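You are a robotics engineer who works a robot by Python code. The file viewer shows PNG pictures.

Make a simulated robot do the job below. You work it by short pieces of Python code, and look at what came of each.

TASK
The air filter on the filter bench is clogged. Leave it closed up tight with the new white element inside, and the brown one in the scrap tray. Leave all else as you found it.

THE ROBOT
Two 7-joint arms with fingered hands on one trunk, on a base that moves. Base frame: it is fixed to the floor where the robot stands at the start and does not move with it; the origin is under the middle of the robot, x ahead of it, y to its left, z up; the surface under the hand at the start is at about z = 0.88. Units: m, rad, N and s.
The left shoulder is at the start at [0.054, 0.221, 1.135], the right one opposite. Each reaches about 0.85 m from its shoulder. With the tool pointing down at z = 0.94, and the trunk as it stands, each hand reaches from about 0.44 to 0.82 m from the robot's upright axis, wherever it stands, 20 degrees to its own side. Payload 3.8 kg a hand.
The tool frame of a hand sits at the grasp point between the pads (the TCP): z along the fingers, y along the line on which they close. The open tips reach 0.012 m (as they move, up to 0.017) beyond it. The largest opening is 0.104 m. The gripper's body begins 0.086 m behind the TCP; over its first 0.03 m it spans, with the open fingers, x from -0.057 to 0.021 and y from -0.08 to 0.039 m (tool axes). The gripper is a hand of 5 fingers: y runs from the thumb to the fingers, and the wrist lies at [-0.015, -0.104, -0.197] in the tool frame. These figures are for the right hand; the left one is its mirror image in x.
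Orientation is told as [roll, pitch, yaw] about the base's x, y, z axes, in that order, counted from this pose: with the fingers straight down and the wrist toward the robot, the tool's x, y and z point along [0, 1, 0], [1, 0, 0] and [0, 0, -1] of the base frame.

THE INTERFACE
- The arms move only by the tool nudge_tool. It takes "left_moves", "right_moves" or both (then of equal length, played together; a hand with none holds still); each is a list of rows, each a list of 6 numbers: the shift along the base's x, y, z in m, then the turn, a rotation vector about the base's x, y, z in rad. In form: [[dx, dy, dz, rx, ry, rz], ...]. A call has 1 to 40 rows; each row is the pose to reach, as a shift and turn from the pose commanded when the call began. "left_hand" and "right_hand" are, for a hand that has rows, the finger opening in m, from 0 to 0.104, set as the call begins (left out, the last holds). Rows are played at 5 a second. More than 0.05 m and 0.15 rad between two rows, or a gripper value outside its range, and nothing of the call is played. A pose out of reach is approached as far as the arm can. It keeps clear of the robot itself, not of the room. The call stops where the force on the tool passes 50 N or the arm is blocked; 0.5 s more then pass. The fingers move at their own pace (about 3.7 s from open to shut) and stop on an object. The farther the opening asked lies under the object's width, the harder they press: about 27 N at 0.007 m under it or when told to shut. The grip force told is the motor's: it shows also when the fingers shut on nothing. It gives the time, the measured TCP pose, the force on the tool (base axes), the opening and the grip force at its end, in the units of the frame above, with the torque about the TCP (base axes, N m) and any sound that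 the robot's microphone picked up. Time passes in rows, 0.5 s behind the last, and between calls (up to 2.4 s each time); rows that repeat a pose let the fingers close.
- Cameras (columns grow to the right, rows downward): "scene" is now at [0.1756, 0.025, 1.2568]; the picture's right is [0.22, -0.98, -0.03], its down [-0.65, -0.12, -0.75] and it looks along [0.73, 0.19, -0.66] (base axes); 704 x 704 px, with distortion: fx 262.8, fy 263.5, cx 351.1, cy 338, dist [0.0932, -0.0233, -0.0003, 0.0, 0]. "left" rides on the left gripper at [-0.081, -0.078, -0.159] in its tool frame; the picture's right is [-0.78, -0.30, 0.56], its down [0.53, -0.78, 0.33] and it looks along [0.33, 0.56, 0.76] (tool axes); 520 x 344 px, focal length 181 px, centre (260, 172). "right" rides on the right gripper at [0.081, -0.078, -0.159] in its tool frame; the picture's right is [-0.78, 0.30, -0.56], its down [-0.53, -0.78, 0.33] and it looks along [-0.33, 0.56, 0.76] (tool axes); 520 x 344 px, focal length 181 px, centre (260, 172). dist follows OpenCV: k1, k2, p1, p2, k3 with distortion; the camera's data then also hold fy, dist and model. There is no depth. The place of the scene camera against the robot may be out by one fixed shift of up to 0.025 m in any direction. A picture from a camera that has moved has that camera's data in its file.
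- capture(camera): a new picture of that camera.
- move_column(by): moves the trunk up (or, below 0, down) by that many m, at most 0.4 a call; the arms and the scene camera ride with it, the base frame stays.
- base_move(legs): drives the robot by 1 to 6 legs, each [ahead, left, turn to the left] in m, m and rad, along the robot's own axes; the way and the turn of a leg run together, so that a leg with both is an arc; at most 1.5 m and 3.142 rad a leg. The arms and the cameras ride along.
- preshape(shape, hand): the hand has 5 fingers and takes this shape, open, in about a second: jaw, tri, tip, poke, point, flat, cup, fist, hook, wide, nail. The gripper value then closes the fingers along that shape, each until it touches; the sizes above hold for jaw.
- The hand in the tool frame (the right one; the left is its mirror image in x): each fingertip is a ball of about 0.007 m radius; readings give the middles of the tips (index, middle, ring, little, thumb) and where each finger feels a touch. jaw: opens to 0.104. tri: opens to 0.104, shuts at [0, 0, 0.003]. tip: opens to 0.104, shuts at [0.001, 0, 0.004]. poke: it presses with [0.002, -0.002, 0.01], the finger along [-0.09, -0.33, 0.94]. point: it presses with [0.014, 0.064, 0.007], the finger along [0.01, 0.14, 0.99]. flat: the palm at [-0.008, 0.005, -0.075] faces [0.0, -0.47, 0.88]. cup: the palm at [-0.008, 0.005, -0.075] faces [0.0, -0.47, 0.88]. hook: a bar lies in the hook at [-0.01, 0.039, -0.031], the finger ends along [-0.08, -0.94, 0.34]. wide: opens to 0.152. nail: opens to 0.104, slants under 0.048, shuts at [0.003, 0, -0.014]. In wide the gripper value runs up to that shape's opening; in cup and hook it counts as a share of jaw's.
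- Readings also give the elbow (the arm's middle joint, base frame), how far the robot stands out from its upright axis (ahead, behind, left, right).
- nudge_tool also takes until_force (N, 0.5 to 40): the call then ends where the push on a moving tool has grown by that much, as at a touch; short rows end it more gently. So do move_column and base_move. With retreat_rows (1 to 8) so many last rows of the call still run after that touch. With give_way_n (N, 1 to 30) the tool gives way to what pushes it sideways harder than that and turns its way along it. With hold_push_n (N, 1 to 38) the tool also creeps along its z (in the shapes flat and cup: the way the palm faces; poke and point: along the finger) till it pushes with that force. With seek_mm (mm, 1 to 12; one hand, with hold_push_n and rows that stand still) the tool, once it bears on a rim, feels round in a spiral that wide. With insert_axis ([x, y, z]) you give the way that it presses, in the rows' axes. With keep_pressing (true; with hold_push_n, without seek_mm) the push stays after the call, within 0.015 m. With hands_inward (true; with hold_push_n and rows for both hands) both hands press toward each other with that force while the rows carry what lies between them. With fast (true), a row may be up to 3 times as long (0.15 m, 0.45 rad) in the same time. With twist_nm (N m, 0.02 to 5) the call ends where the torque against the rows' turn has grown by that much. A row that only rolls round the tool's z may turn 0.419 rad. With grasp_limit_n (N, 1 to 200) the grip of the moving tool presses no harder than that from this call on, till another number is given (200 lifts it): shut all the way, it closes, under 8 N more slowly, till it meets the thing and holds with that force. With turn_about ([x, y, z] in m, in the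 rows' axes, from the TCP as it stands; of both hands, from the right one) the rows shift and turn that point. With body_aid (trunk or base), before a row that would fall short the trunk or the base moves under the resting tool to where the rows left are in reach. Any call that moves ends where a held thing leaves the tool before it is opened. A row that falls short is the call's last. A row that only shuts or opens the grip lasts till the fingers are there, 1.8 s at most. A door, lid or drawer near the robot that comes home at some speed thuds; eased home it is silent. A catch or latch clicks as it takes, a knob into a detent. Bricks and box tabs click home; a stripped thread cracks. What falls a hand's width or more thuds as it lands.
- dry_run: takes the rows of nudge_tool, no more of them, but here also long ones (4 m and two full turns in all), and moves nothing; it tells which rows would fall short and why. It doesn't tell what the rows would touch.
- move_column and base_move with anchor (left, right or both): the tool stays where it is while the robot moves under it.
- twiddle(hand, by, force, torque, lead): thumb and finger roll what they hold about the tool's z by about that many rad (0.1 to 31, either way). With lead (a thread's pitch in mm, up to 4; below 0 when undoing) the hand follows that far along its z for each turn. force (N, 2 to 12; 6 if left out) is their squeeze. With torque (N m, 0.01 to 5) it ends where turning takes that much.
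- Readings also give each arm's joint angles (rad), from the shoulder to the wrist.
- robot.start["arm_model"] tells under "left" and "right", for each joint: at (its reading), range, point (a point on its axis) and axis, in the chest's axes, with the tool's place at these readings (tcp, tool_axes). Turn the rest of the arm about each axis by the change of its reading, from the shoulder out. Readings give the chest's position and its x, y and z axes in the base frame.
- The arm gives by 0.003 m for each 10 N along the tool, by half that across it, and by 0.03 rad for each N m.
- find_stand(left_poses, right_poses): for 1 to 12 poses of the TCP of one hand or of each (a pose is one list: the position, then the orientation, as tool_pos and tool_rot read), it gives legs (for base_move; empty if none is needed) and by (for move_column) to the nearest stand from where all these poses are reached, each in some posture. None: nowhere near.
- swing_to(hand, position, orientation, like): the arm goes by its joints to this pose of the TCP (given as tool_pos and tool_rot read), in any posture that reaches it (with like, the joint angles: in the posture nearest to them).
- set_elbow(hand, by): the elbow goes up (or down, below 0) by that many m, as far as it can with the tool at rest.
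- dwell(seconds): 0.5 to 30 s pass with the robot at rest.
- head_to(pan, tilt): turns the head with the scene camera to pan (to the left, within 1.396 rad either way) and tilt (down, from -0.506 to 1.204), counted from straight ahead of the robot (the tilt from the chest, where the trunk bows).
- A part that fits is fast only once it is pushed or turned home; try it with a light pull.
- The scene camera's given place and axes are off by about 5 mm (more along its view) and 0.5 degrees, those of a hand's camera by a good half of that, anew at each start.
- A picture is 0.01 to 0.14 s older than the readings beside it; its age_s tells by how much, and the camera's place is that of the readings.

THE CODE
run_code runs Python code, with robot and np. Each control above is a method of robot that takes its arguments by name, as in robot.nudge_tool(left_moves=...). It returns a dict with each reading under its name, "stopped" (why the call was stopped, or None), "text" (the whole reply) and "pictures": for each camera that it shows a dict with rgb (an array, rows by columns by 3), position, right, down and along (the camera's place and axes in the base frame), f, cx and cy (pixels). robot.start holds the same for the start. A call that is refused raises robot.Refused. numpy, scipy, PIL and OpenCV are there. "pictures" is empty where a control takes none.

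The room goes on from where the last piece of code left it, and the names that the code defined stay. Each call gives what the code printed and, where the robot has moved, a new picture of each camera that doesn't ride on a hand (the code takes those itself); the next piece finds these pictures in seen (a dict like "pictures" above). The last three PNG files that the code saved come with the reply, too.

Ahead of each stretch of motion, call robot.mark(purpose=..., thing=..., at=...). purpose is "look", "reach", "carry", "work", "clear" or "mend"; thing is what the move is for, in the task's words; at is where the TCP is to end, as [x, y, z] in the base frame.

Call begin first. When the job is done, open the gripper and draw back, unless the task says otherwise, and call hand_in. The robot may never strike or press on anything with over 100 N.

Request:
begin()

```text
The code runs in /workdir/runs/start0.
t: 0.0
left_tool_pos: [0.493, 0.3726, 1.1685]
left_tool_rot: [0.0, -0.001, 0.001]
left_force: [-0.4, 0.1, 0.0]
left_ft_torque: [0.0, -0.02, 0.01]
left_opening: 0.1037
left_grasp_force: 0.0
left_shape: jaw
left_fingertips: [[-0.0062, 0.0587, 0.0026], [0.0108, 0.059, 0.003], [0.0278, 0.0604, 0.0], [0.0427, 0.0574, -0.0189], [-0.0001, -0.0592, 0.0023]]
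left_joint angles: [1.297, 0.955, -0.206, 1.772, 1.073, -1.997, 0.311]
left_elbow: [0.2234, 0.4535, 1.0907]
right_tool_pos: [0.5185, -0.0888, 1.1864]
right_tool_rot: [0.001, -0.001, -0.001]
right_force: [-0.2, 0.1, 0.2]
right_ft_torque: [-0.01, -0.01, -0.02]
right_opening: 0.1038
right_grasp_force: 0.1
right_shape: jaw
right_fingertips: [[0.0051, 0.0573, 0.0027], [-0.0101, 0.0595, 0.0038], [-0.0278, 0.0595, 0.0001], [-0.0431, 0.0574, -0.019], [0.0002, -0.0582, 0.0023]]
right_joint angles: [1.92, 0.56, -1.058, 1.707, -1.927, 1.862, -2.147]
right_elbow: [0.3062, -0.3562, 1.2002]
trunk travel left (down, up): [-0.214, 0.243]
robot x, y, heading: [-0.0, -0.0001, -0.0]
stands out: [0.594, 0.322, 0.531, 0.431]
chest position: [0.0151, 0.0008, 1.1398]
chest axes: [[0.9879, 0.0, -0.1548], [0.0, 1.0, -0.0001], [0.1548, 0.0001, 0.9879]]
head pan, tilt: [0.222, 0.571]
at 0 s; pictures: scene
```

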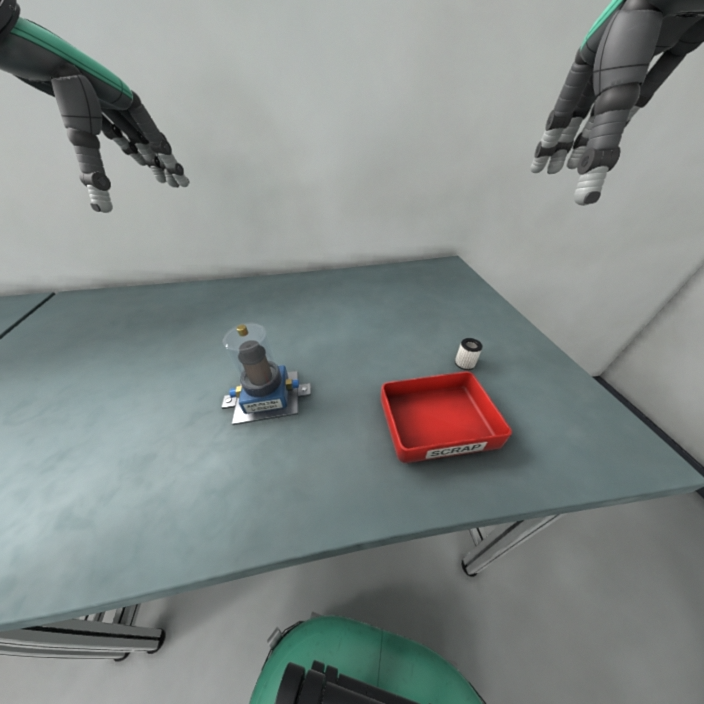

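```python
import cv2, PIL.Image as I
print(robot.start.keys())
p=robot.start['pictures']['scene']
print({k:v for k,v in p.items() if k!='rgb'})
def crop(p,x0,y0,x1,y1,s,name):
    im=I.fromarray(p['rgb'][y0:y1,x0:x1]).resize(((x1-x0)*s,(y1-y0)*s),I.BICUBIC); im.save(name)
crop(p,205,310,325,430,8,'a.png')
l=robot.capture(camera='left'); r=robot.capture(camera='right')
print(l.keys())
for n,c in (('left',l),('right',r)):
    q=c['pictures'][n]; print({k:v for k,v in q.items() if k!='rgb'})
    crop(q,0,0,520,344,2,n+'.png')
print(robot.start['arm_model'])
```

```text
dict_keys(['stopped', 'text', 't', 'left_tool_pos', 'left_tool_rot', 'left_force', 'left_ft_torque', 'left_opening', 'left_grasp_force', 'left_shape', 'left_fingertips', 'left_joint angles', 'left_elbow', 'right_tool_pos', 'right_tool_rot', 'right_force', 'right_ft_torque', 'right_opening', 'right_grasp_force', 'right_shape', 'right_fingertips', 'right_joint angles', 'right_elbow', 'trunk travel left (down, up)', 'robot x, y, heading', 'stands out', 'chest position', 'chest axes', 'head pan, tilt', 'pictures', 'arm_model'])
{'position': array([0.1756, 0.025 , 1.2568]), 'right': array([ 0.2175, -0.9755, -0.034 ]), 'down': array([-0.6513, -0.1191, -0.7494]), 'along': array([ 0.727 ,  0.1851, -0.6612]), 'f': 262.8, 'cx': 351.1, 'cy': 338.0, 'fy': 263.5, 'dist': array([ 0.0932, -0.0233, -0.0003,  0.    ,  0.    ]), 'model': 'radial', 'age_s': 0.043}
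dict_keys(['stopped', 'text', 'taken', 'pictures'])
{'position': array([0.4152, 0.2916, 1.3281]), 'right': array([-0.2951, -0.7767, -0.5564]), 'down': array([-0.7777,  0.5336, -0.3324]), 'along': array([ 0.5551,  0.3345, -0.7616]), 'f': 181.1, 'cx': 260.0, 'cy': 172.0, 'age_s': 0.016}
{'position': array([ 0.4403, -0.0084,  1.3459]), 'right': array([ 0.2954, -0.7759,  0.5575]), 'down': array([-0.777 , -0.5346, -0.3323]), 'along': array([ 0.5558, -0.335 , -0.7608]), 'f': 181.1, 'cx': 260.0, 'cy': 172.0, 'age_s': 0.027}
{'left': {'at': [1.2973, 0.95539, -0.20647, 1.77133, 1.0739, -1.99718, 0.31137], 'range': [[-1.15192, 2.96706], [-0.40143, 2.56563], [-2.56563, 2.56563], [0.03491, 2.51327], [-2.86234, 2.86234], [-2.00713, 2.00713], [-3.00197, 3.00197]], 'point': [[0.0396, 0.152, 0.0002], [0.0396, 0.221, 0.0002], [0.0883, 0.2926, -0.0134], [0.2146, 0.456, -0.0187], [0.2653, 0.4497, 0.0776], [0.3336, 0.3875, 0.2806], [0.3731, 0.3875, 0.2424]], 'axis': [[0.0, -1.0, -0.0001], [0.2698, -0.0001, 0.9629], [-0.5559, -0.8165, 0.1557], [0.7142, -0.565, -0.4131], [-0.306, 0.2787, -0.9103], [-0.2129, -0.952, -0.2198], [-0.7182, 0.0, 0.6958]], 'slides': [False, False, False, False, False, False, False], 'tcp': [0.4673, 0.3725, 0.1019], 'tool_axes': [[-0.0002, 1.0, -0.0001], [0.9879, 0.0002, 0.1548], [0.1548, -0.0001, -0.9879]]}, 'right': {'at': [1.91951, 0.56008, -1.05749, 1.70728, -1.92737, 1.86244, -2.14641], 'range': [[-1.15192, 2.96706], [-0.40143, 2.56563], [-2.56563, 2.56563], [0.03491, 2.51327], [-2.86234, 2.86234], [-2.00713, 2.00713], [-3.00197, 3.00197]], 'point': [[0.0396, -0.1522, 0.0002], [0.0396, -0.2212, 0.0002], [0.1094, -0.2677, 0.0256], [0.2801, -0.3545, 0.1031], [0.3209, -0.2827, 0.1744], [0.3557, -0.1036, 0.3025], [0.3952, -0.1036, 0.2643]], 'axis': [[0.0, -1.0, -0.0001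], [0.3419, 0.0001, -0.9397], [0.7962, -0.5312, 0.2896], [-0.5429, -0.4161, 0.7295], [0.1562, 0.8034, 0.5745], [-0.5838, 0.5443, -0.6024], [0.7182, 0.0001, -0.6959]], 'slides': [False, False, False, False, False, False, False], 'tcp': [0.4894, -0.0885, 0.1238], 'tool_axes': [[0.0, 1.0, 0.0], [0.988, 0.0, 0.1548], [0.1548, 0.0, -0.988]]}}
at 0 s; pictures: a.png, left.png, right.png
```

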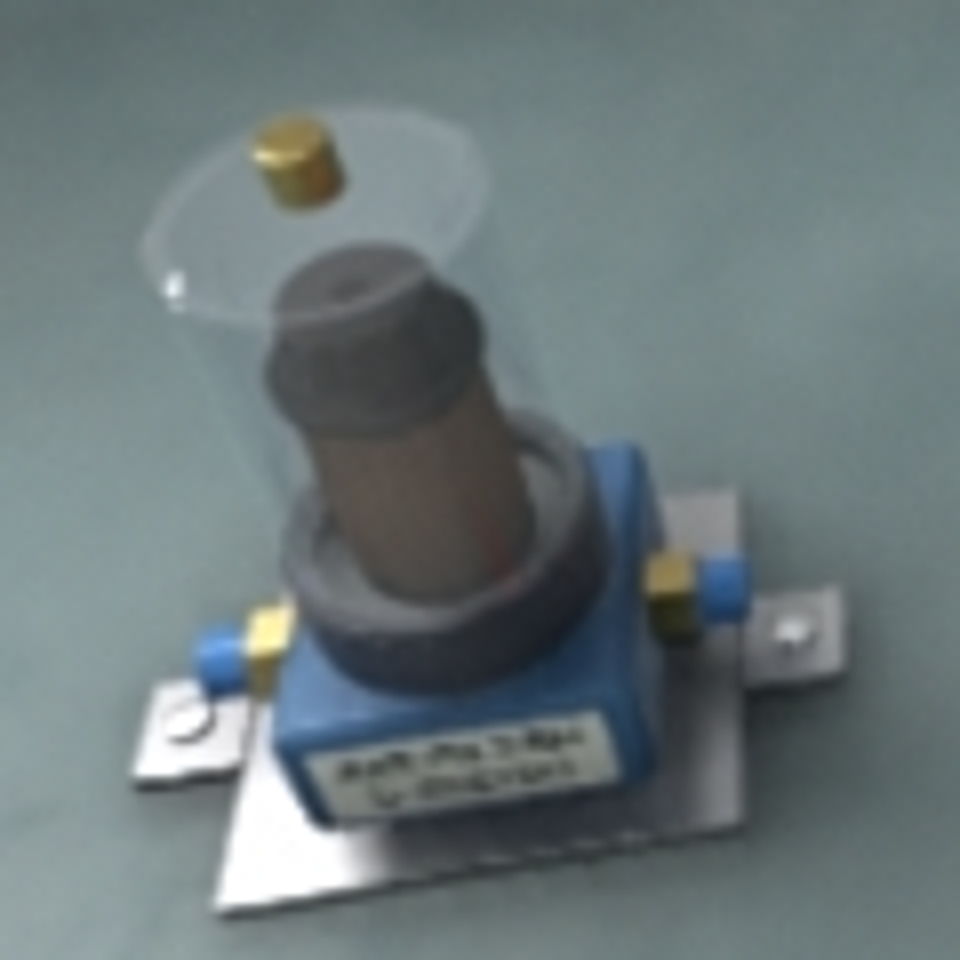

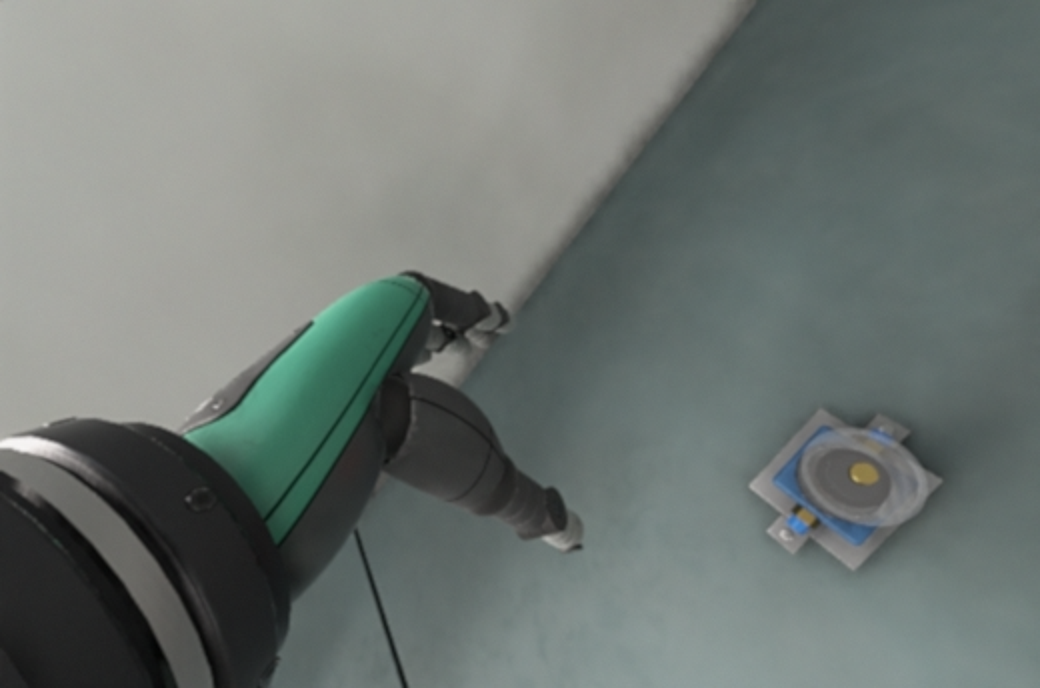

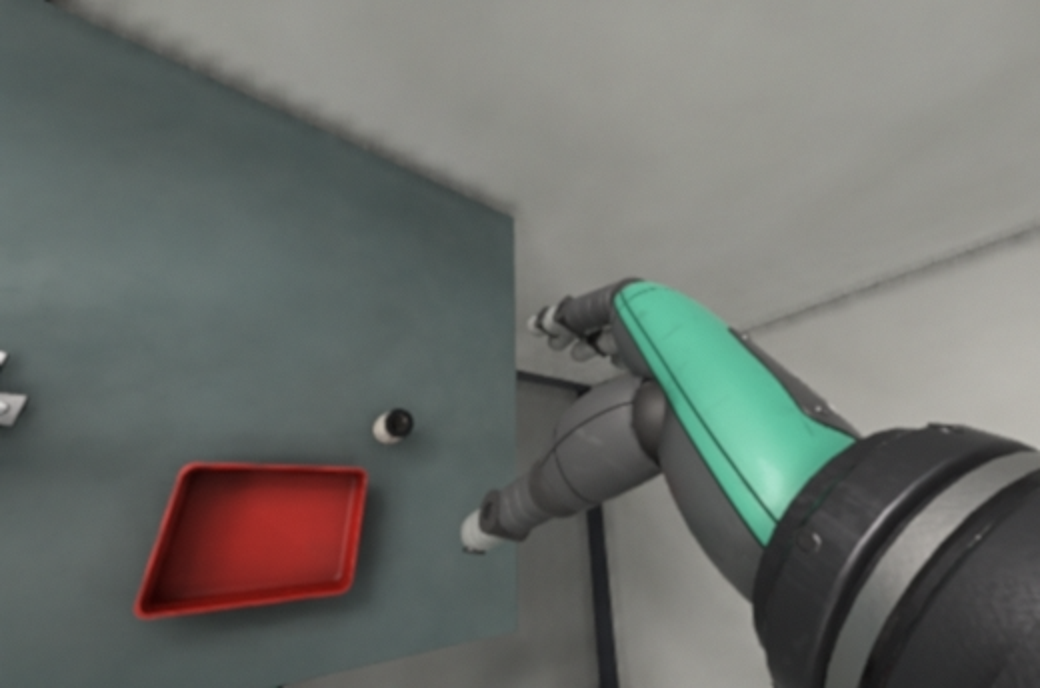

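```python
from scipy.spatial.transform import Rotation as Ro
def cap(n,k=4):
    ps=[robot.capture(camera=n)['pictures'][n] for _ in range(k)]
    q=dict(ps[-1]); q['rgb']=np.mean([x['rgb'].astype(float) for x in ps],0).round().astype(np.uint8); return q
def ray(p,u,v):
    K=np.array([[p['f'],0,p['cx']],[0,p.get('fy',p['f']),p['cy']],[0,0,1.]])
    xy=cv2.undistortPoints(np.array([[[u,v]]],float),K,np.array(p.get('dist',np.zeros(5)),float))[0,0]
    d=p['right']*xy[0]+p['down']*xy[1]+p['along']; return np.array(p['position']),d/np.linalg.norm(d)
def proj(p,X):
    X=np.atleast_2d(X)-p['position']
    c=np.c_[X@p['right'],X@p['down'],X@p['along']]
    K=np.array([[p['f'],0,p['cx']],[0,p.get('fy',p['f']),p['cy']],[0,0,1.]])
    return cv2.projectPoints(c,np.zeros(3),np.zeros(3),K,np.array(p.get('dist',np.zeros(5)),float))[0][:,0]
def onz(p,u,v,z):
    o,d=ray(p,u,v); return o+d*(z-o[2])/d[2]
def tri(obs):
    A=np.zeros((3,3));b=np.zeros(3);R=[]
    for p,u,v in obs:
        o,d=ray(p,u,v);M=np.eye(3)-np.outer(d,d);A+=M;b+=M@o;R.append((o,M))
    X=np.linalg.solve(A,b); return X.round(4),[round(float(np.linalg.norm(M@(X-o))),4) for o,M in R]
from PIL import ImageDraw
def zoom(p,x0,y0,x1,y1,s,name,pts=None,grid=10,gam=1.0):
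    a=p['rgb'][y0:y1,x0:x1]
    if gam!=1: a=(255*(a/255.)**gam).astype(np.uint8)
    im=I.fromarray(a).resize((a.shape[1]*s,a.shape[0]*s),I.BICUBIC); d=ImageDraw.Draw(im)
    if grid:
        for x in range(-(-x0//grid)*grid,x1,grid):
            X=(x-x0+.5)*s; d.line([X,0,X,8],fill='yellow'); d.text((X+2,8),str(x),fill='yellow')
        for y in range(-(-y0//grid)*grid,y1,grid):
            Y=(y-y0+.5)*s; d.line([0,Y,8,Y],fill='yellow'); d.text((10,Y-4),str(y),fill='yellow')
    if pts is not None:
        for u,v in proj(p,np.array(pts)):
            X=(u-x0+.5)*s;Y=(v-y0+.5)*s; d.ellipse([X-1,Y-1,X+1,Y+1],fill='magenta')
    im.save(name)
S0=cap('scene',6);L0=cap('left',6);R0=cap('right',6)
zoom(S0,205,310,325,430,8,'a.png')
zoom(L0,365,190,485,300,8,'b.png')
zoom(S0,440,325,500,385,12,'c.png')
```

```text
at 0 s; pictures: a.png, b.png, c.png
```

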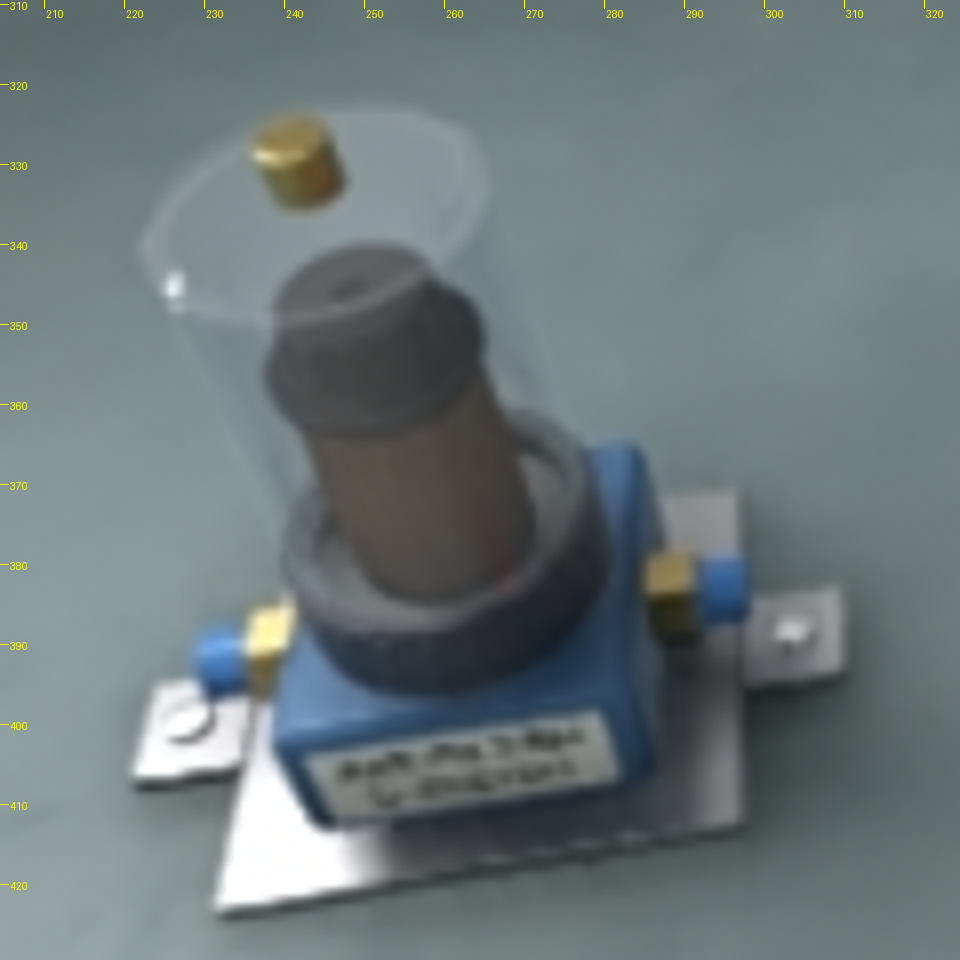

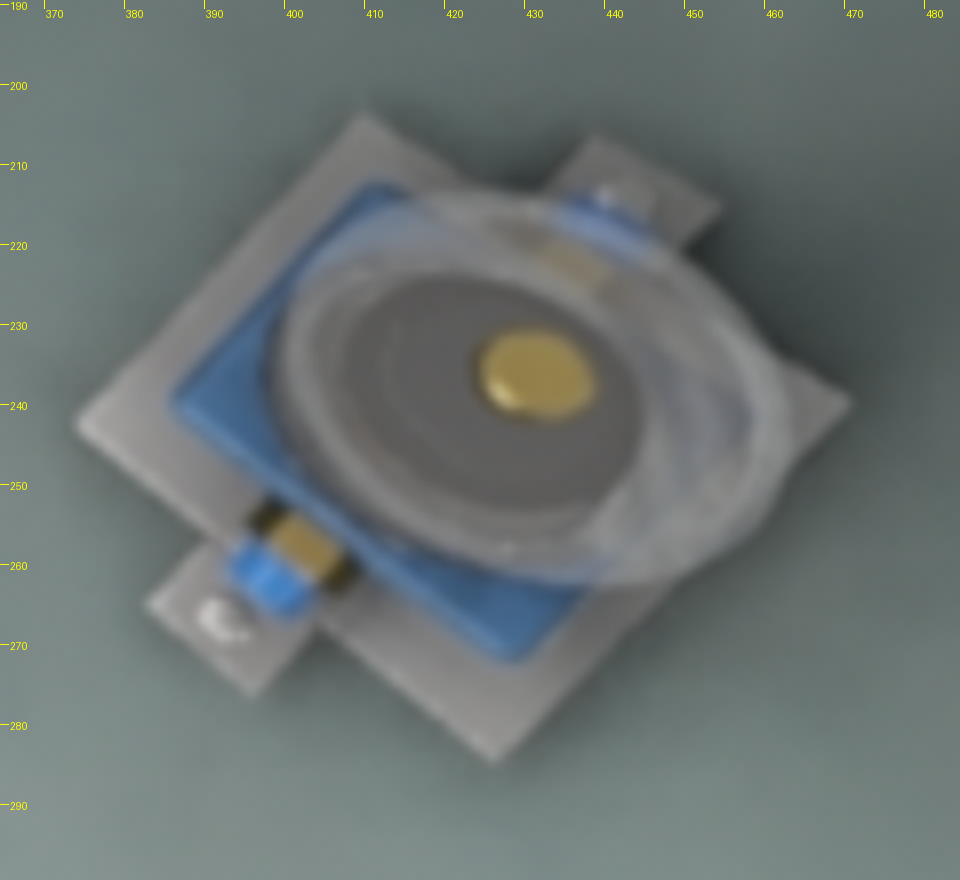

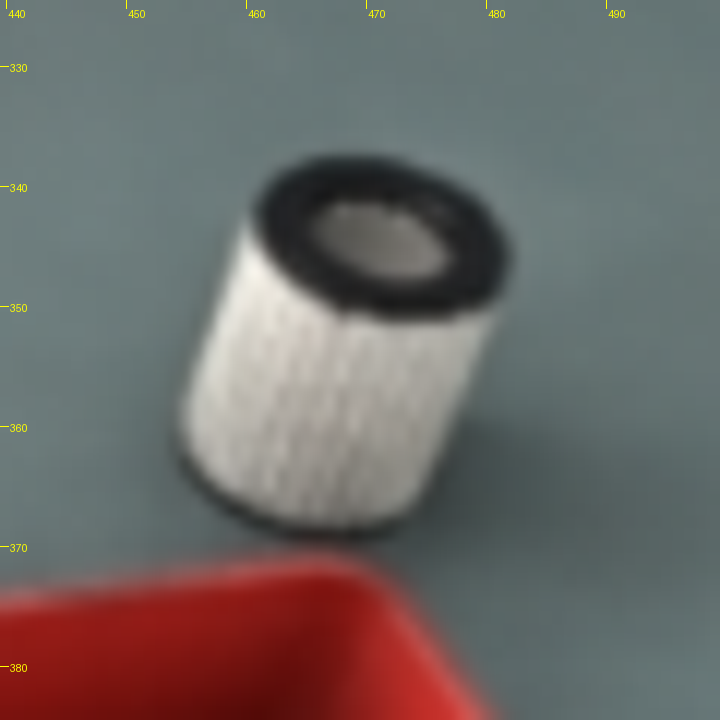

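```python
print('brass',tri([(S0,241,327),(L0,431.5,236.3)]))
print('FL',tri([(S0,231.3,423.2),(L0,426,284.7)]))
print('FR',tri([(S0,297.3,412.2),(L0,471,239.7)]))
print('BR',tri([(S0,296.7,370.7),(L0,410,203.3)]))
print('scrL',tri([(S0,227.7,399),(L0,392.5,266.8)]))
print('tabL front',tri([(S0,221,406.5),(L0,396,276.5)]))
print('tabL back',tri([(S0,223.7,395),(L0,382.5,265)]))
print('tabR back',tri([(S0,309.3,382.5),(L0,438.5,206)]))
print('tabR front',tri([(S0,310.5,393.3),(L0,454.5,215.3)]))
zoom(R0,170,190,230,240,14,'a.png')
zoom(R0,0,160,60,230,12,'b.png')
zoom(R0,50,210,210,330,6,'c.png')
```

```text
brass (array([0.4173, 0.2446, 1.0302]), [0.003, 0.003])
FL (array([0.3563, 0.2762, 0.878 ]), [0.0024, 0.0024])
FR (array([0.3939, 0.1805, 0.8773]), [0.0028, 0.0028])
BR (array([0.4785, 0.2141, 0.8788]), [0.002, 0.002])
scrL (array([0.3944, 0.3052, 0.8821]), [0.0023, 0.0023])
tabL front (array([0.3796, 0.3091, 0.8805]), [0.0027, 0.0027])
tabL back (array([0.402 , 0.3185, 0.8799]), [0.0024, 0.0024])
tabR back (array([0.4557, 0.1812, 0.8783]), [0.0026, 0.0026])
tabR front (array([0.4339, 0.1723, 0.8765]), [0.0034, 0.0034])
at 0 s; pictures: a.png, b.png, c.png
```

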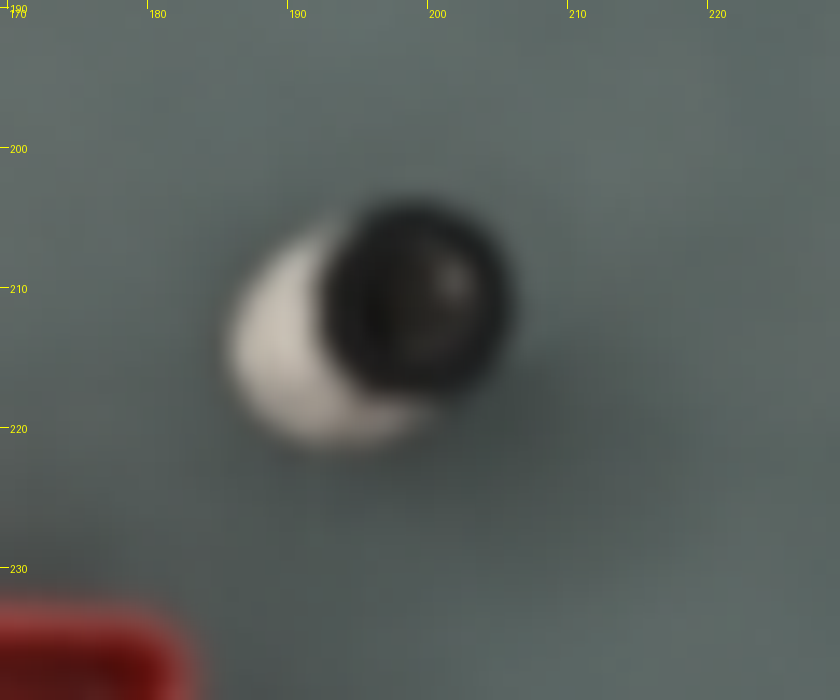

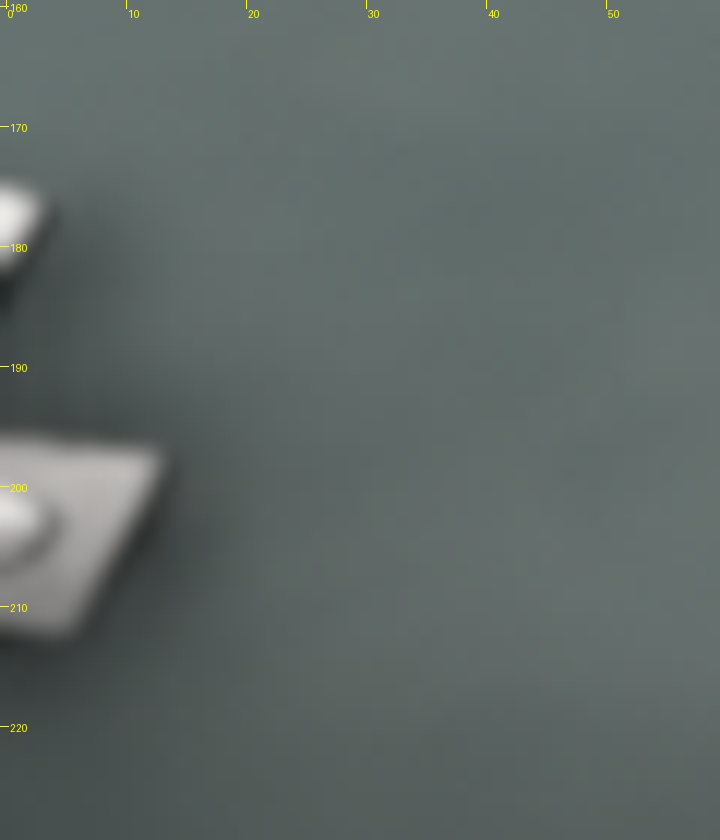

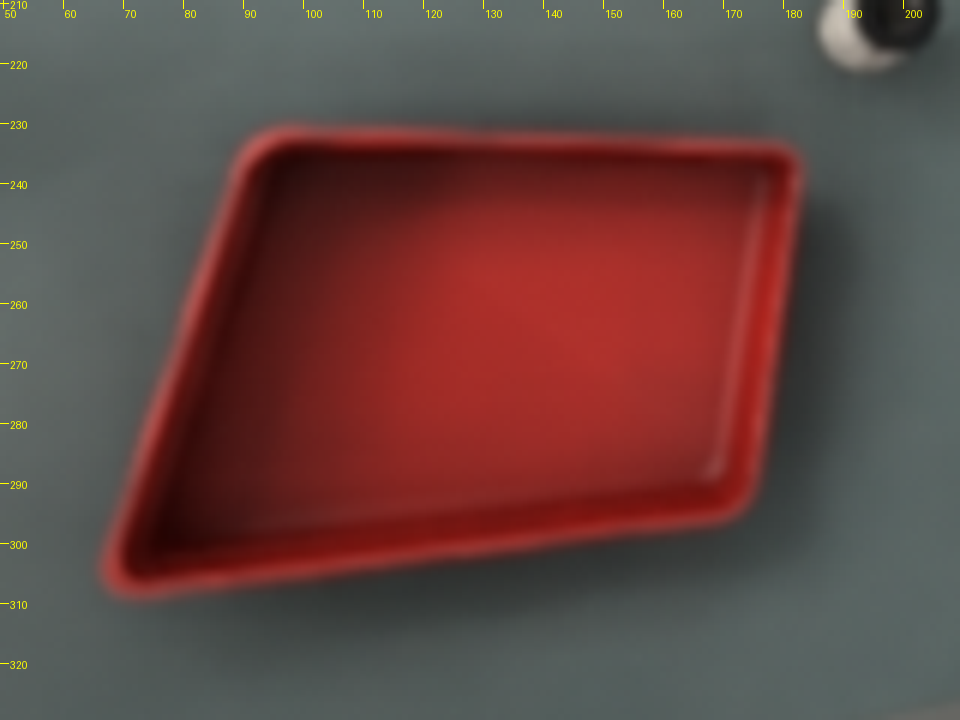

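```python
print('new top',tri([(S0,471.3,344.3),(R0,199,211)]))
print('tabR back',tri([(L0,438.5,206),(R0,13.3,196.7)]),tri([(S0,309.3,382.5),(R0,13.3,196.7)]))
print('tabR front',tri([(L0,454.5,215.3),(R0,5.5,212.5)]),tri([(S0,310.5,393.3),(R0,5.5,212.5)]))
print('BR',tri([(L0,410,203.3),(R0,3.5,175.5)]))
B0=np.array([[0,1,0],[1,0,0],[0,0,-1.]]).T
def Rt(rot): return Ro.from_euler('xyz',rot).as_matrix()@B0
def tips(r,h): return np.array(r[h+'_tool_pos'])+np.array(r[h+'_fingertips'])@Rt(r[h+'_tool_rot']).T
st=robot.start
zoom(S0,70,120,210,230,7,'a.png',tips(st,'left'))
zoom(S0,510,110,630,220,8,'b.png',tips(st,'right'))
zoom(S0,370,360,520,470,6,'c.png')
```

```text
new top (array([ 0.5573, -0.0905,  0.9297]), [0.0051, 0.0051])
tabR back (array([0.454 , 0.184 , 0.8817]), [0.0004, 0.0004]) (array([0.4542, 0.1801, 0.8843]), [0.0027, 0.0027])
tabR front (array([0.4311, 0.1753, 0.8784]), [0.0004, 0.0004]) (array([0.4309, 0.1694, 0.886 ]), [0.0027, 0.0027])
BR (array([0.4767, 0.2161, 0.8821]), [0.0001, 0.0001])
at 0 s; pictures: a.png, b.png, c.png
```

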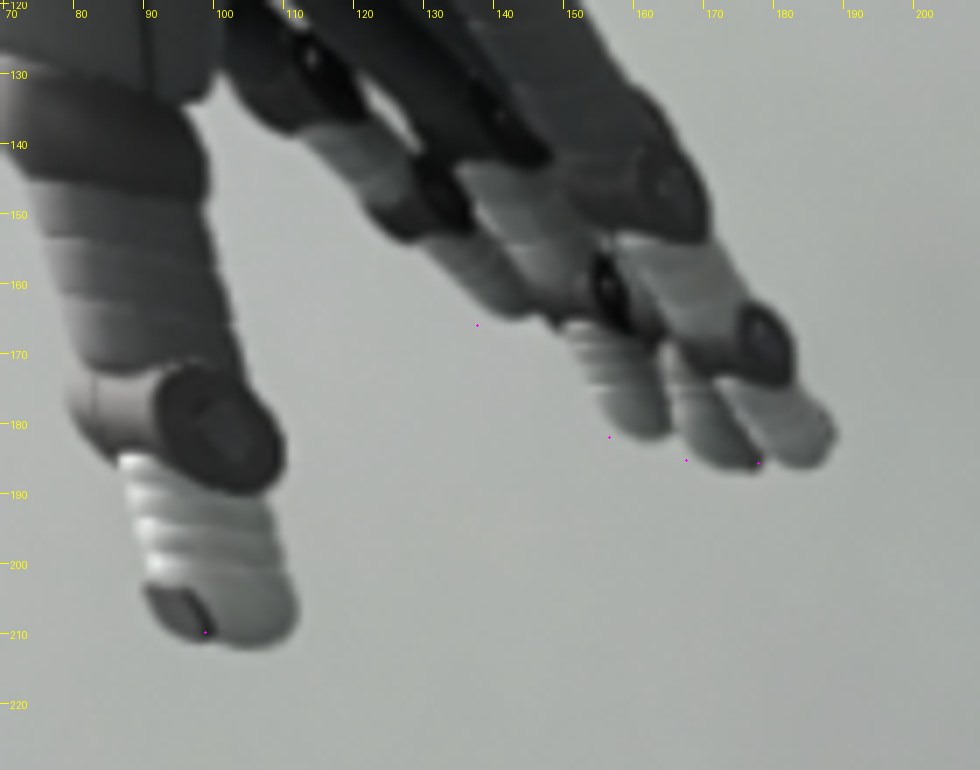

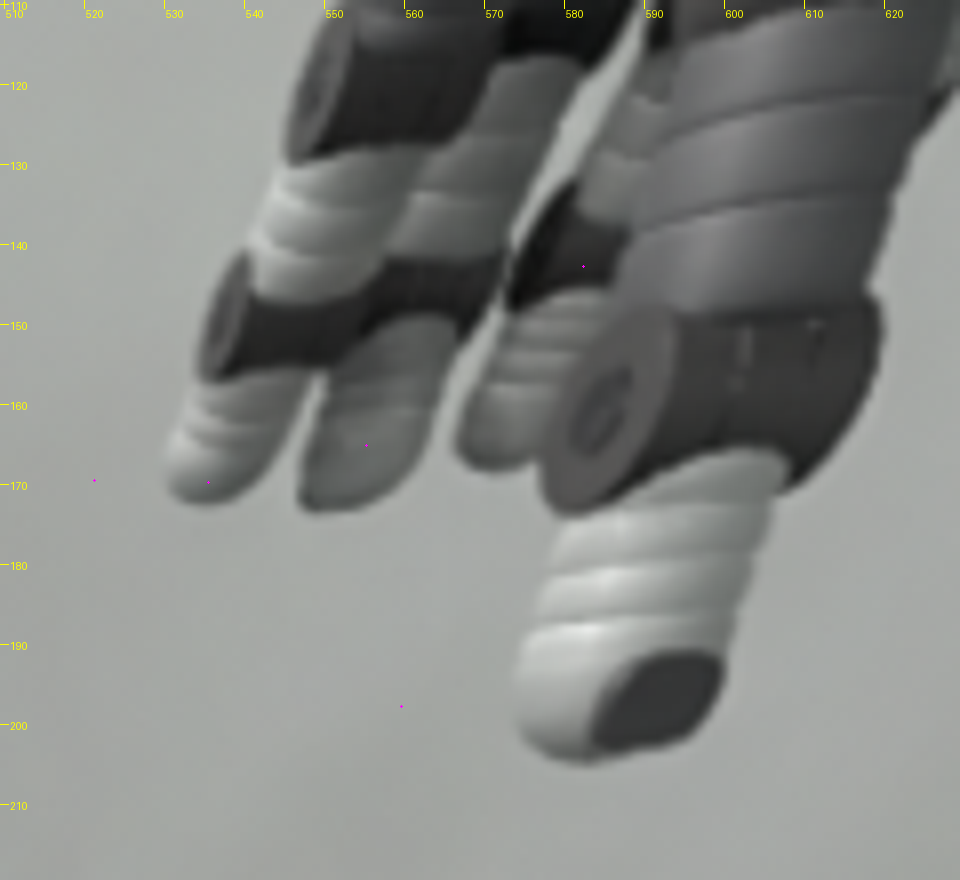

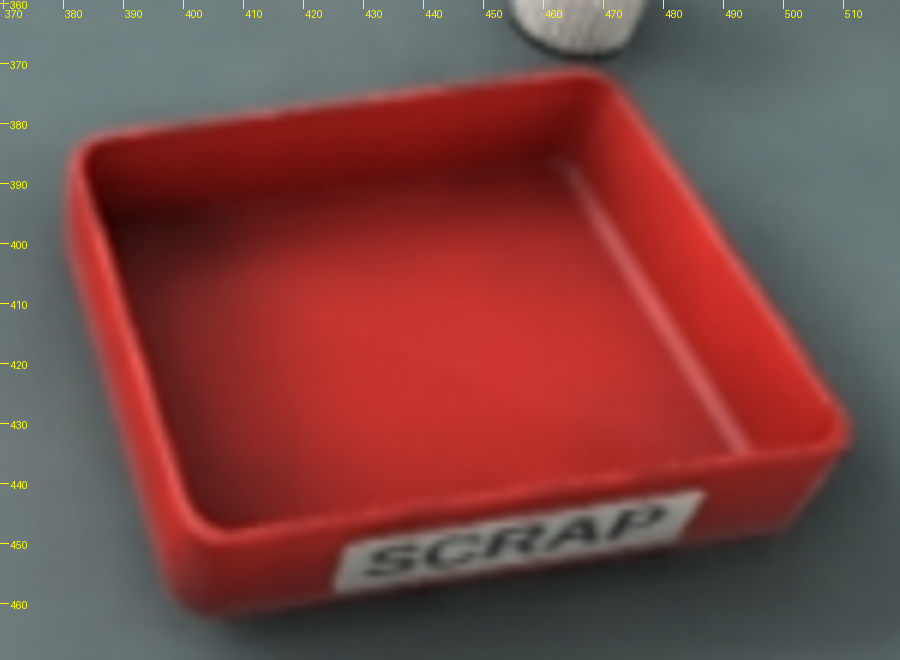

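```python
from scipy.optimize import least_squares
def adj(p,x,world=False):
    q=dict(p); A=np.array([p['right'],p['down'],p['along']]).T
    q['position']=p['position']+(x[:3] if world else A@x[:3])
    A2=A@Ro.from_rotvec(x[3:6]).as_matrix()
    q['right'],q['down'],q['along']=A2.T; return q
known=list(zip(tips(st,'left'),[(184,181.5),(173.5,182),(160.5,177.5),(142,160.5),(104.5,205.5)]))
tr=tips(st,'right'); known+=[(tr[0],(536.5,166)),(tr[1],(553,167)),(tr[2],(572.5,162)),(tr[4],(583,196))]
pts={'brass':dict(S=(241,327),L=(431.5,236.3)),'FL':dict(S=(231.3,423.2),L=(426,284.7)),'FR':dict(S=(297.3,412.2),L=(471,239.7)),
'BR':dict(S=(296.7,370.7),L=(410,203.3),R=(3.5,175.5)),'tLf':dict(S=(221,406.5),L=(396,276.5)),'tLb':dict(S=(223.7,395),L=(382.5,265)),
'tRb':dict(S=(309.3,382.5),L=(438.5,206),R=(13.3,196.7)),'tRf':dict(S=(310.5,393.3),L=(454.5,215.3),R=(5.5,212.5)),
'new':dict(S=(471.3,344.3),R=(199,211)),'t1':dict(S=(383.5,383.5),R=(92,233)),'t2':dict(S=(469.5,371.7),R=(181.5,235)),'t3':dict(S=(509.5,432),R=(173,294.5)),'t4':dict(S=(403,448),R=(69,307))}
names=list(pts); C0=dict(S=S0,L=L0,R=R0)
X0=np.array([tri([(C0[k],*v) for k,v in pts[n].items()])[0] for n in names])
def res(x):
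    C=dict(S=adj(S0,x[:6],True),L=adj(L0,x[6:12]),R=adj(R0,x[12:18])); X=x[18:].reshape(-1,3); r=[]
    for P,uv in known: r+=list((proj(C['S'],P)[0]-uv)/1.5)
    for n,P in zip(names,X):
        for k,uv in pts[n].items(): r+=list((proj(C[k],P)[0]-uv)/(1.2 if n in('t1','t2','t3','t4') else .5))
    r+=list(x[:3]/.015)+list(x[3:6]/.008)+list(x[6:9]/.003)+list(x[9:12]/.005)+list(x[12:15]/.003)+list(x[15:18]/.005)
    return np.array(r)
sol=least_squares(res,np.r_[np.zeros(18),X0.ravel()]); x=sol.x
np.set_printoptions(precision=4,suppress=True,linewidth=160)
print(x[:18].reshape(3,6),sol.cost); 
for n,P in zip(names,x[18:].reshape(-1,3)): print(n,P)
print(sol.fun[:18])
CAL=dict(scene=x[:6],left=x[6:12],right=x[12:18])
def fix(p,n): return adj(p,CAL[n],n=='scene')
S=fix(S0,'scene');L=fix(L0,'left');R=fix(R0,'right')
zoom(L,200,130,320,290,6,'a.png',tips(st,'left'))
zoom(R,200,130,320,290,6,'b.png',tips(st,'right'))
```

```text
[[ 0.0037  0.0129 -0.0024 -0.005   0.0013 -0.0065]
 [-0.0001  0.0012  0.0014 -0.001  -0.0011  0.0002]
 [-0.0015 -0.0008 -0.001   0.0005 -0.0026  0.0017]] 7.633325236083502
brass [0.4149 0.2489 1.032 ]
FL [0.3551 0.2796 0.8825]
FR [0.3922 0.186  0.883 ]
BR [0.4757 0.2192 0.8831]
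tLf [0.3781 0.312  0.8842]
tLb [0.4001 0.3216 0.8831]
tRb [0.4533 0.1869 0.8833]
tRf [0.431  0.178  0.8822]
new [ 0.5578 -0.0827  0.9287]
t1 [0.4454 0.0563 0.9226]
t2 [ 0.4994 -0.076   0.9206]
t3 [ 0.4021 -0.1138  0.9214]
t4 [0.3503 0.0179 0.9196]
[-0.4561  0.0892 -0.5063 -0.5255  0.697   0.1822  0.3487  0.4251 -0.3801  0.1128  0.5754  0.374  -0.6395 -0.0486  0.1529  0.1953 -0.3022 -0.4832]
at 0 s; pictures: a.png, b.png
```

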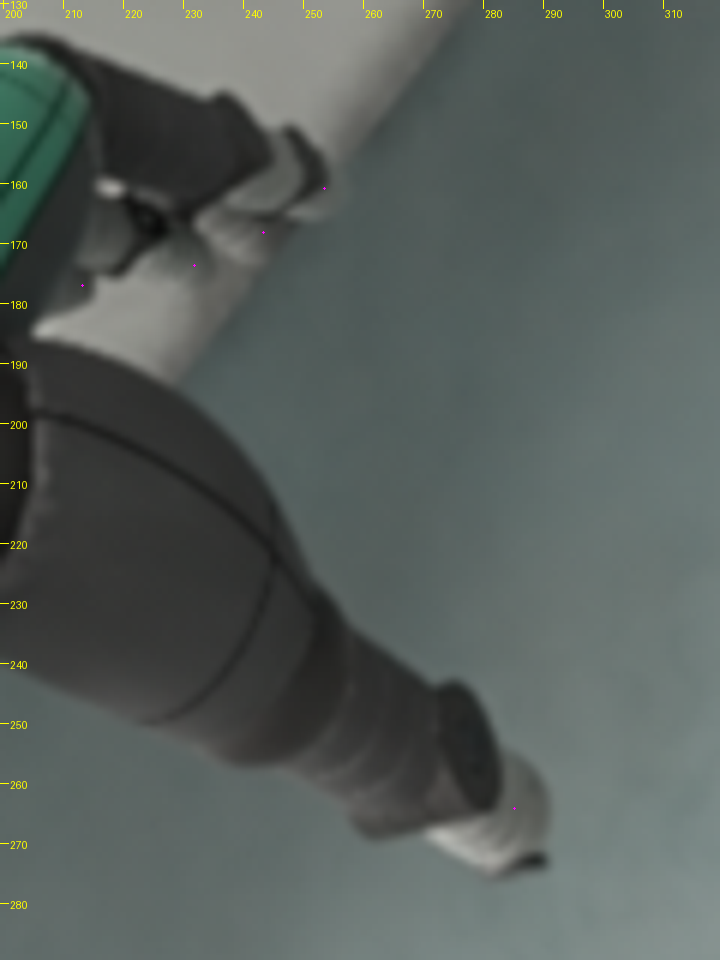

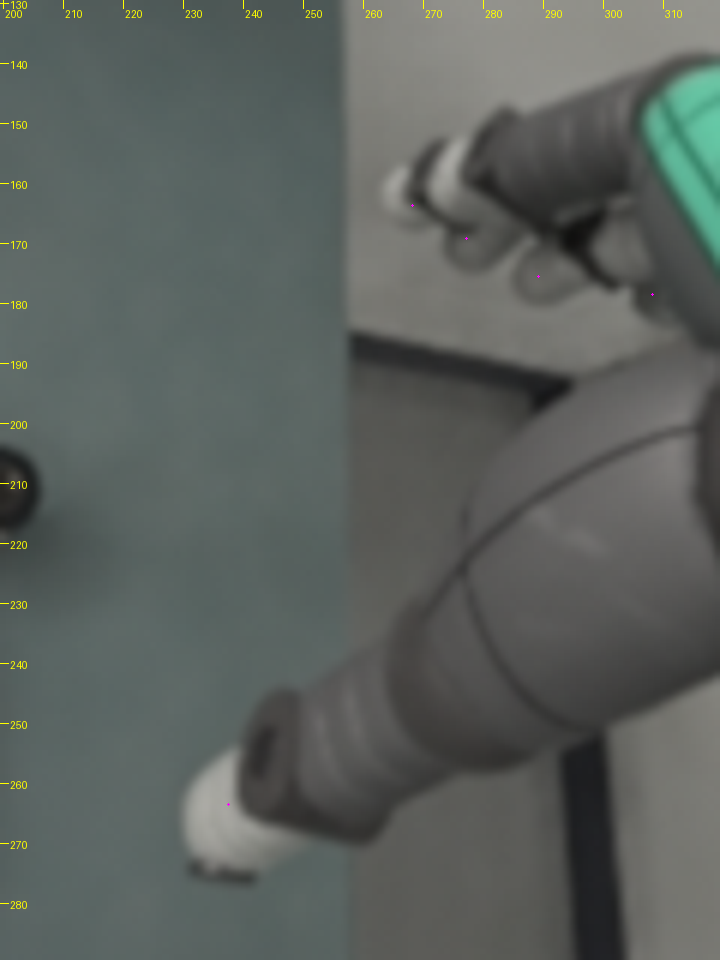

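```python
AX=np.array([0.4151,0.2492])
def circ(c,z,r,n=40):
    t=np.linspace(0,2*np.pi,n,endpoint=False); return np.c_[c[0]+r*np.cos(t),c[1]+r*np.sin(t),np.full(n,z)]
def fitc(p,uvs,c,z0,r0):
    def f(x):
        q=proj(p,circ(c,x[0],x[1],720)); return [np.min(np.linalg.norm(q-uv,axis=1)) for uv in uvs]
    s=least_squares(f,[z0,r0],diff_step=1e-3,x_scale=.001); return s.x,s.fun
def Z(pp,x0=205,y0=310,s=8): return np.array(pp)/s+[x0-.5,y0-.5]
print('bowl top',fitc(S,Z([(140,245),(200,160),(370,103),(460,122),(491,185),(400,290),(270,330),(175,305)]),AX,1.02,.03))
print('nut top',fitc(S,Z([(275,305),(310,260),(370,241),(425,262)]),AX,.99,.015))
print('flange',fitc(S,Z([(266,375),(290,422),(360,438),(440,405),(484,340),(465,295)]),AX,.98,.02))
print('elem bottom',fitc(S,Z([(365,575),(420,600),(500,580),(533,530)]),AX,.93,.018))
print('ring top outer',fitc(S,Z([(282,560),(320,620),(400,635),(520,595),(595,490),(570,430),(520,408)]),AX,.935,.033))
print('ring bottom outer',fitc(S,Z([(325,655),(420,696),(540,660),(610,570)]),AX,.92,.033))
zoom(S,205,310,325,430,8,'a.png',gam=0.6)
print([proj(S,[*AX,z])[0] for z in (1.03,1.02,1.0,.99,.98)])
NEW=np.array([.5578,-.0827])
print('new top',fitc(S,Z([(252,210),(350,155),(450,180),(513,260),(420,322),(310,295)],440,325,12),NEW,.93,.018))
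print('new hole',fitc(S,Z([(312,230),(360,200),(450,255),(400,281)],440,325,12),NEW,.93,.009))
print('new bot',fitc(S,Z([(175,440),(230,520),(330,545),(410,520)],440,325,12),NEW,.88,.018))
```

```text
bowl top (array([1.0165, 0.0288]), array([0.3564, 0.1847, 0.253 , 0.4447, 0.2019, 0.1144, 0.5092, 0.3423]))
nut top (array([0.9971, 0.013 ]), array([0.1186, 0.0336, 0.1429, 0.1205]))
flange (array([0.9803, 0.0194]), array([0.0346, 0.1342, 0.4231, 0.1314, 0.4894, 0.3507]))
elem bottom (array([0.9297, 0.0165]), array([0.0783, 0.3717, 0.3358, 0.0251]))
ring top outer (array([0.9367, 0.0296]), array([0.2567, 0.1119, 0.0898, 0.1299, 0.1643, 0.2649, 0.0442]))
ring bottom outer (array([0.9165, 0.0288]), array([0.0707, 0.1885, 0.0413, 0.1685]))
[array([241.3152, 328.0483]), array([243.5932, 333.6987]), array([247.8769, 344.3844]), array([249.8939, 349.4439]), array([251.8344, 354.3289])]
new top (array([0.9288, 0.0176]), array([0.0991, 0.1198, 0.2194, 0.179 , 0.0437, 0.2318]))
new hole (array([0.928, 0.009]), array([0.0416, 0.0884, 0.2031, 0.2014]))
new bot (array([0.8809, 0.0177]), array([0.0431, 0.1588, 0.2227, 0.055 ]))
at 0 s; pictures: a.png
```

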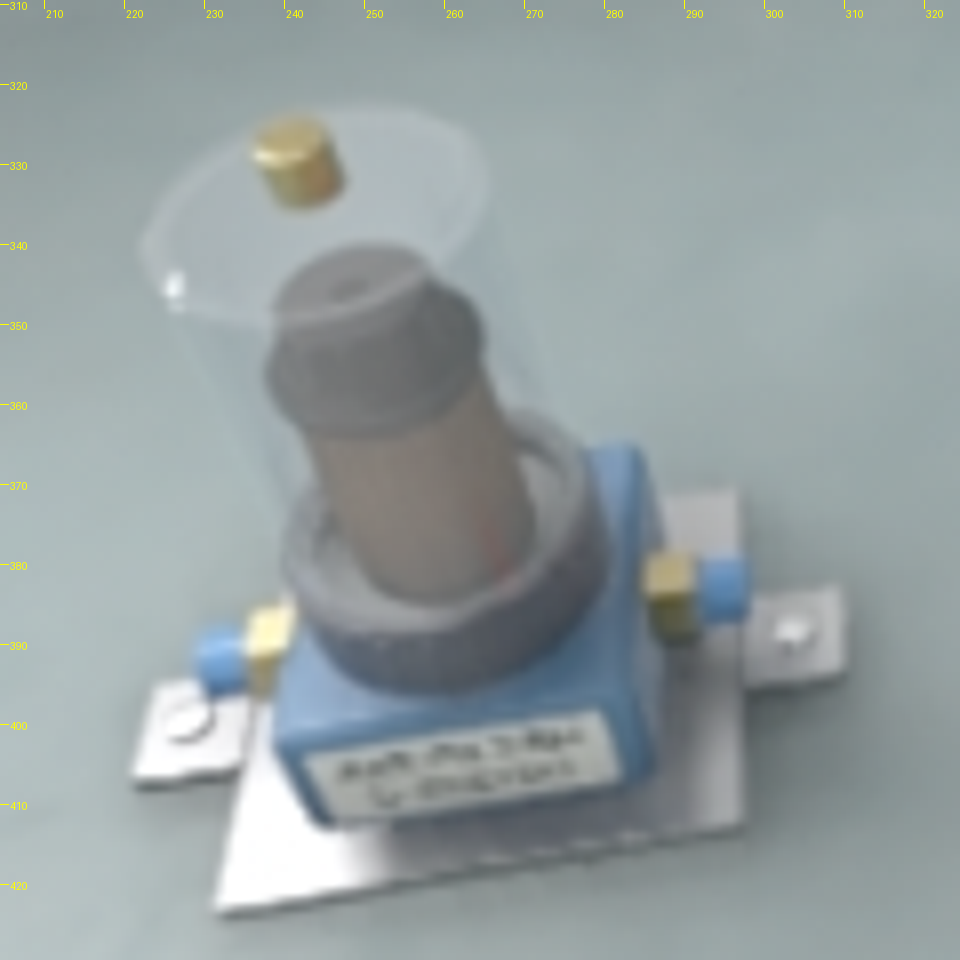

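```python
import inspect
print([m for m in dir(robot) if not m.startswith('_')])
cur={h:(np.array(st[h+'_tool_pos']),Ro.from_euler('xyz',st[h+'_tool_rot'])) for h in('left','right')}
for h in ('left','right'):
  for sg in (1,-1):
    d=np.array([*AX,1.0])-cur[h][0]
    y0=0 if h=='left' else 0.8
    rows=[[*d,0,0,y0+sg*a] for a in np.arange(0,2.3,.2)]
    r=robot.dry_run(**{h+'_moves':[[float(v) for v in w] for w in rows]})
    print(h,sg,r['text'])
```

```text
['Refused', 'start']
left 1 every row is in reach
left fingertips at the last pose, as now bent (base frame): [[0.385, 0.3, 0.997], [0.371, 0.29, 0.996], [0.357, 0.281, 1.0], [0.346, 0.27, 1.019], [0.449, 0.202, 0.998]]
left -1 every row is in reach
left fingertips at the last pose, as now bent (base frame): [[0.376, 0.206, 0.997], [0.389, 0.195, 0.996], [0.402, 0.184, 1.0], [0.416, 0.178, 1.019], [0.449, 0.297, 0.998]]
right 1 right hand would fall short: row 5, 6, 7, 8, 9, 10, 11, 12 (row 5: joint 7 at its end (1 is at the shoulder); short by 0.0 m and 0.262 rad; no clear posture reaches the last pose from here; it does with the base 0.071 m ahead and 0.071 to the left; it does with the tool turned by [0.314, -0.419, 0.0] rad about the base axes; with body_aid the robot looks for a place from which the rows are in reach)
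right fingertips at the last pose, as now bent (base frame): [[0.356, 0.252, 0.998], [0.358, 0.269, 0.997], [0.36, 0.286, 1.001], [0.364, 0.3, 1.02], [0.473, 0.241, 0.999]]
right -1 right hand would fall short: row 7, 8, 9, 10, 11, 12 (row 7: joint 2 at its end (1 is at the shoulder); short by 0.001 m and 0.227 rad; no clear posture reaches the last pose from here; it does with the base 0.141 m ahead and 0.141 to the left; with body_aid the robot looks for a place from which the rows are in reach)
right fingertips at the last pose, as now bent (base frame): [[0.43, 0.193, 0.998], [0.414, 0.19, 0.997], [0.397, 0.187, 1.001], [0.382, 0.186, 1.02], [0.404, 0.308, 0.999]]
at 0 s; pictures: scene
```

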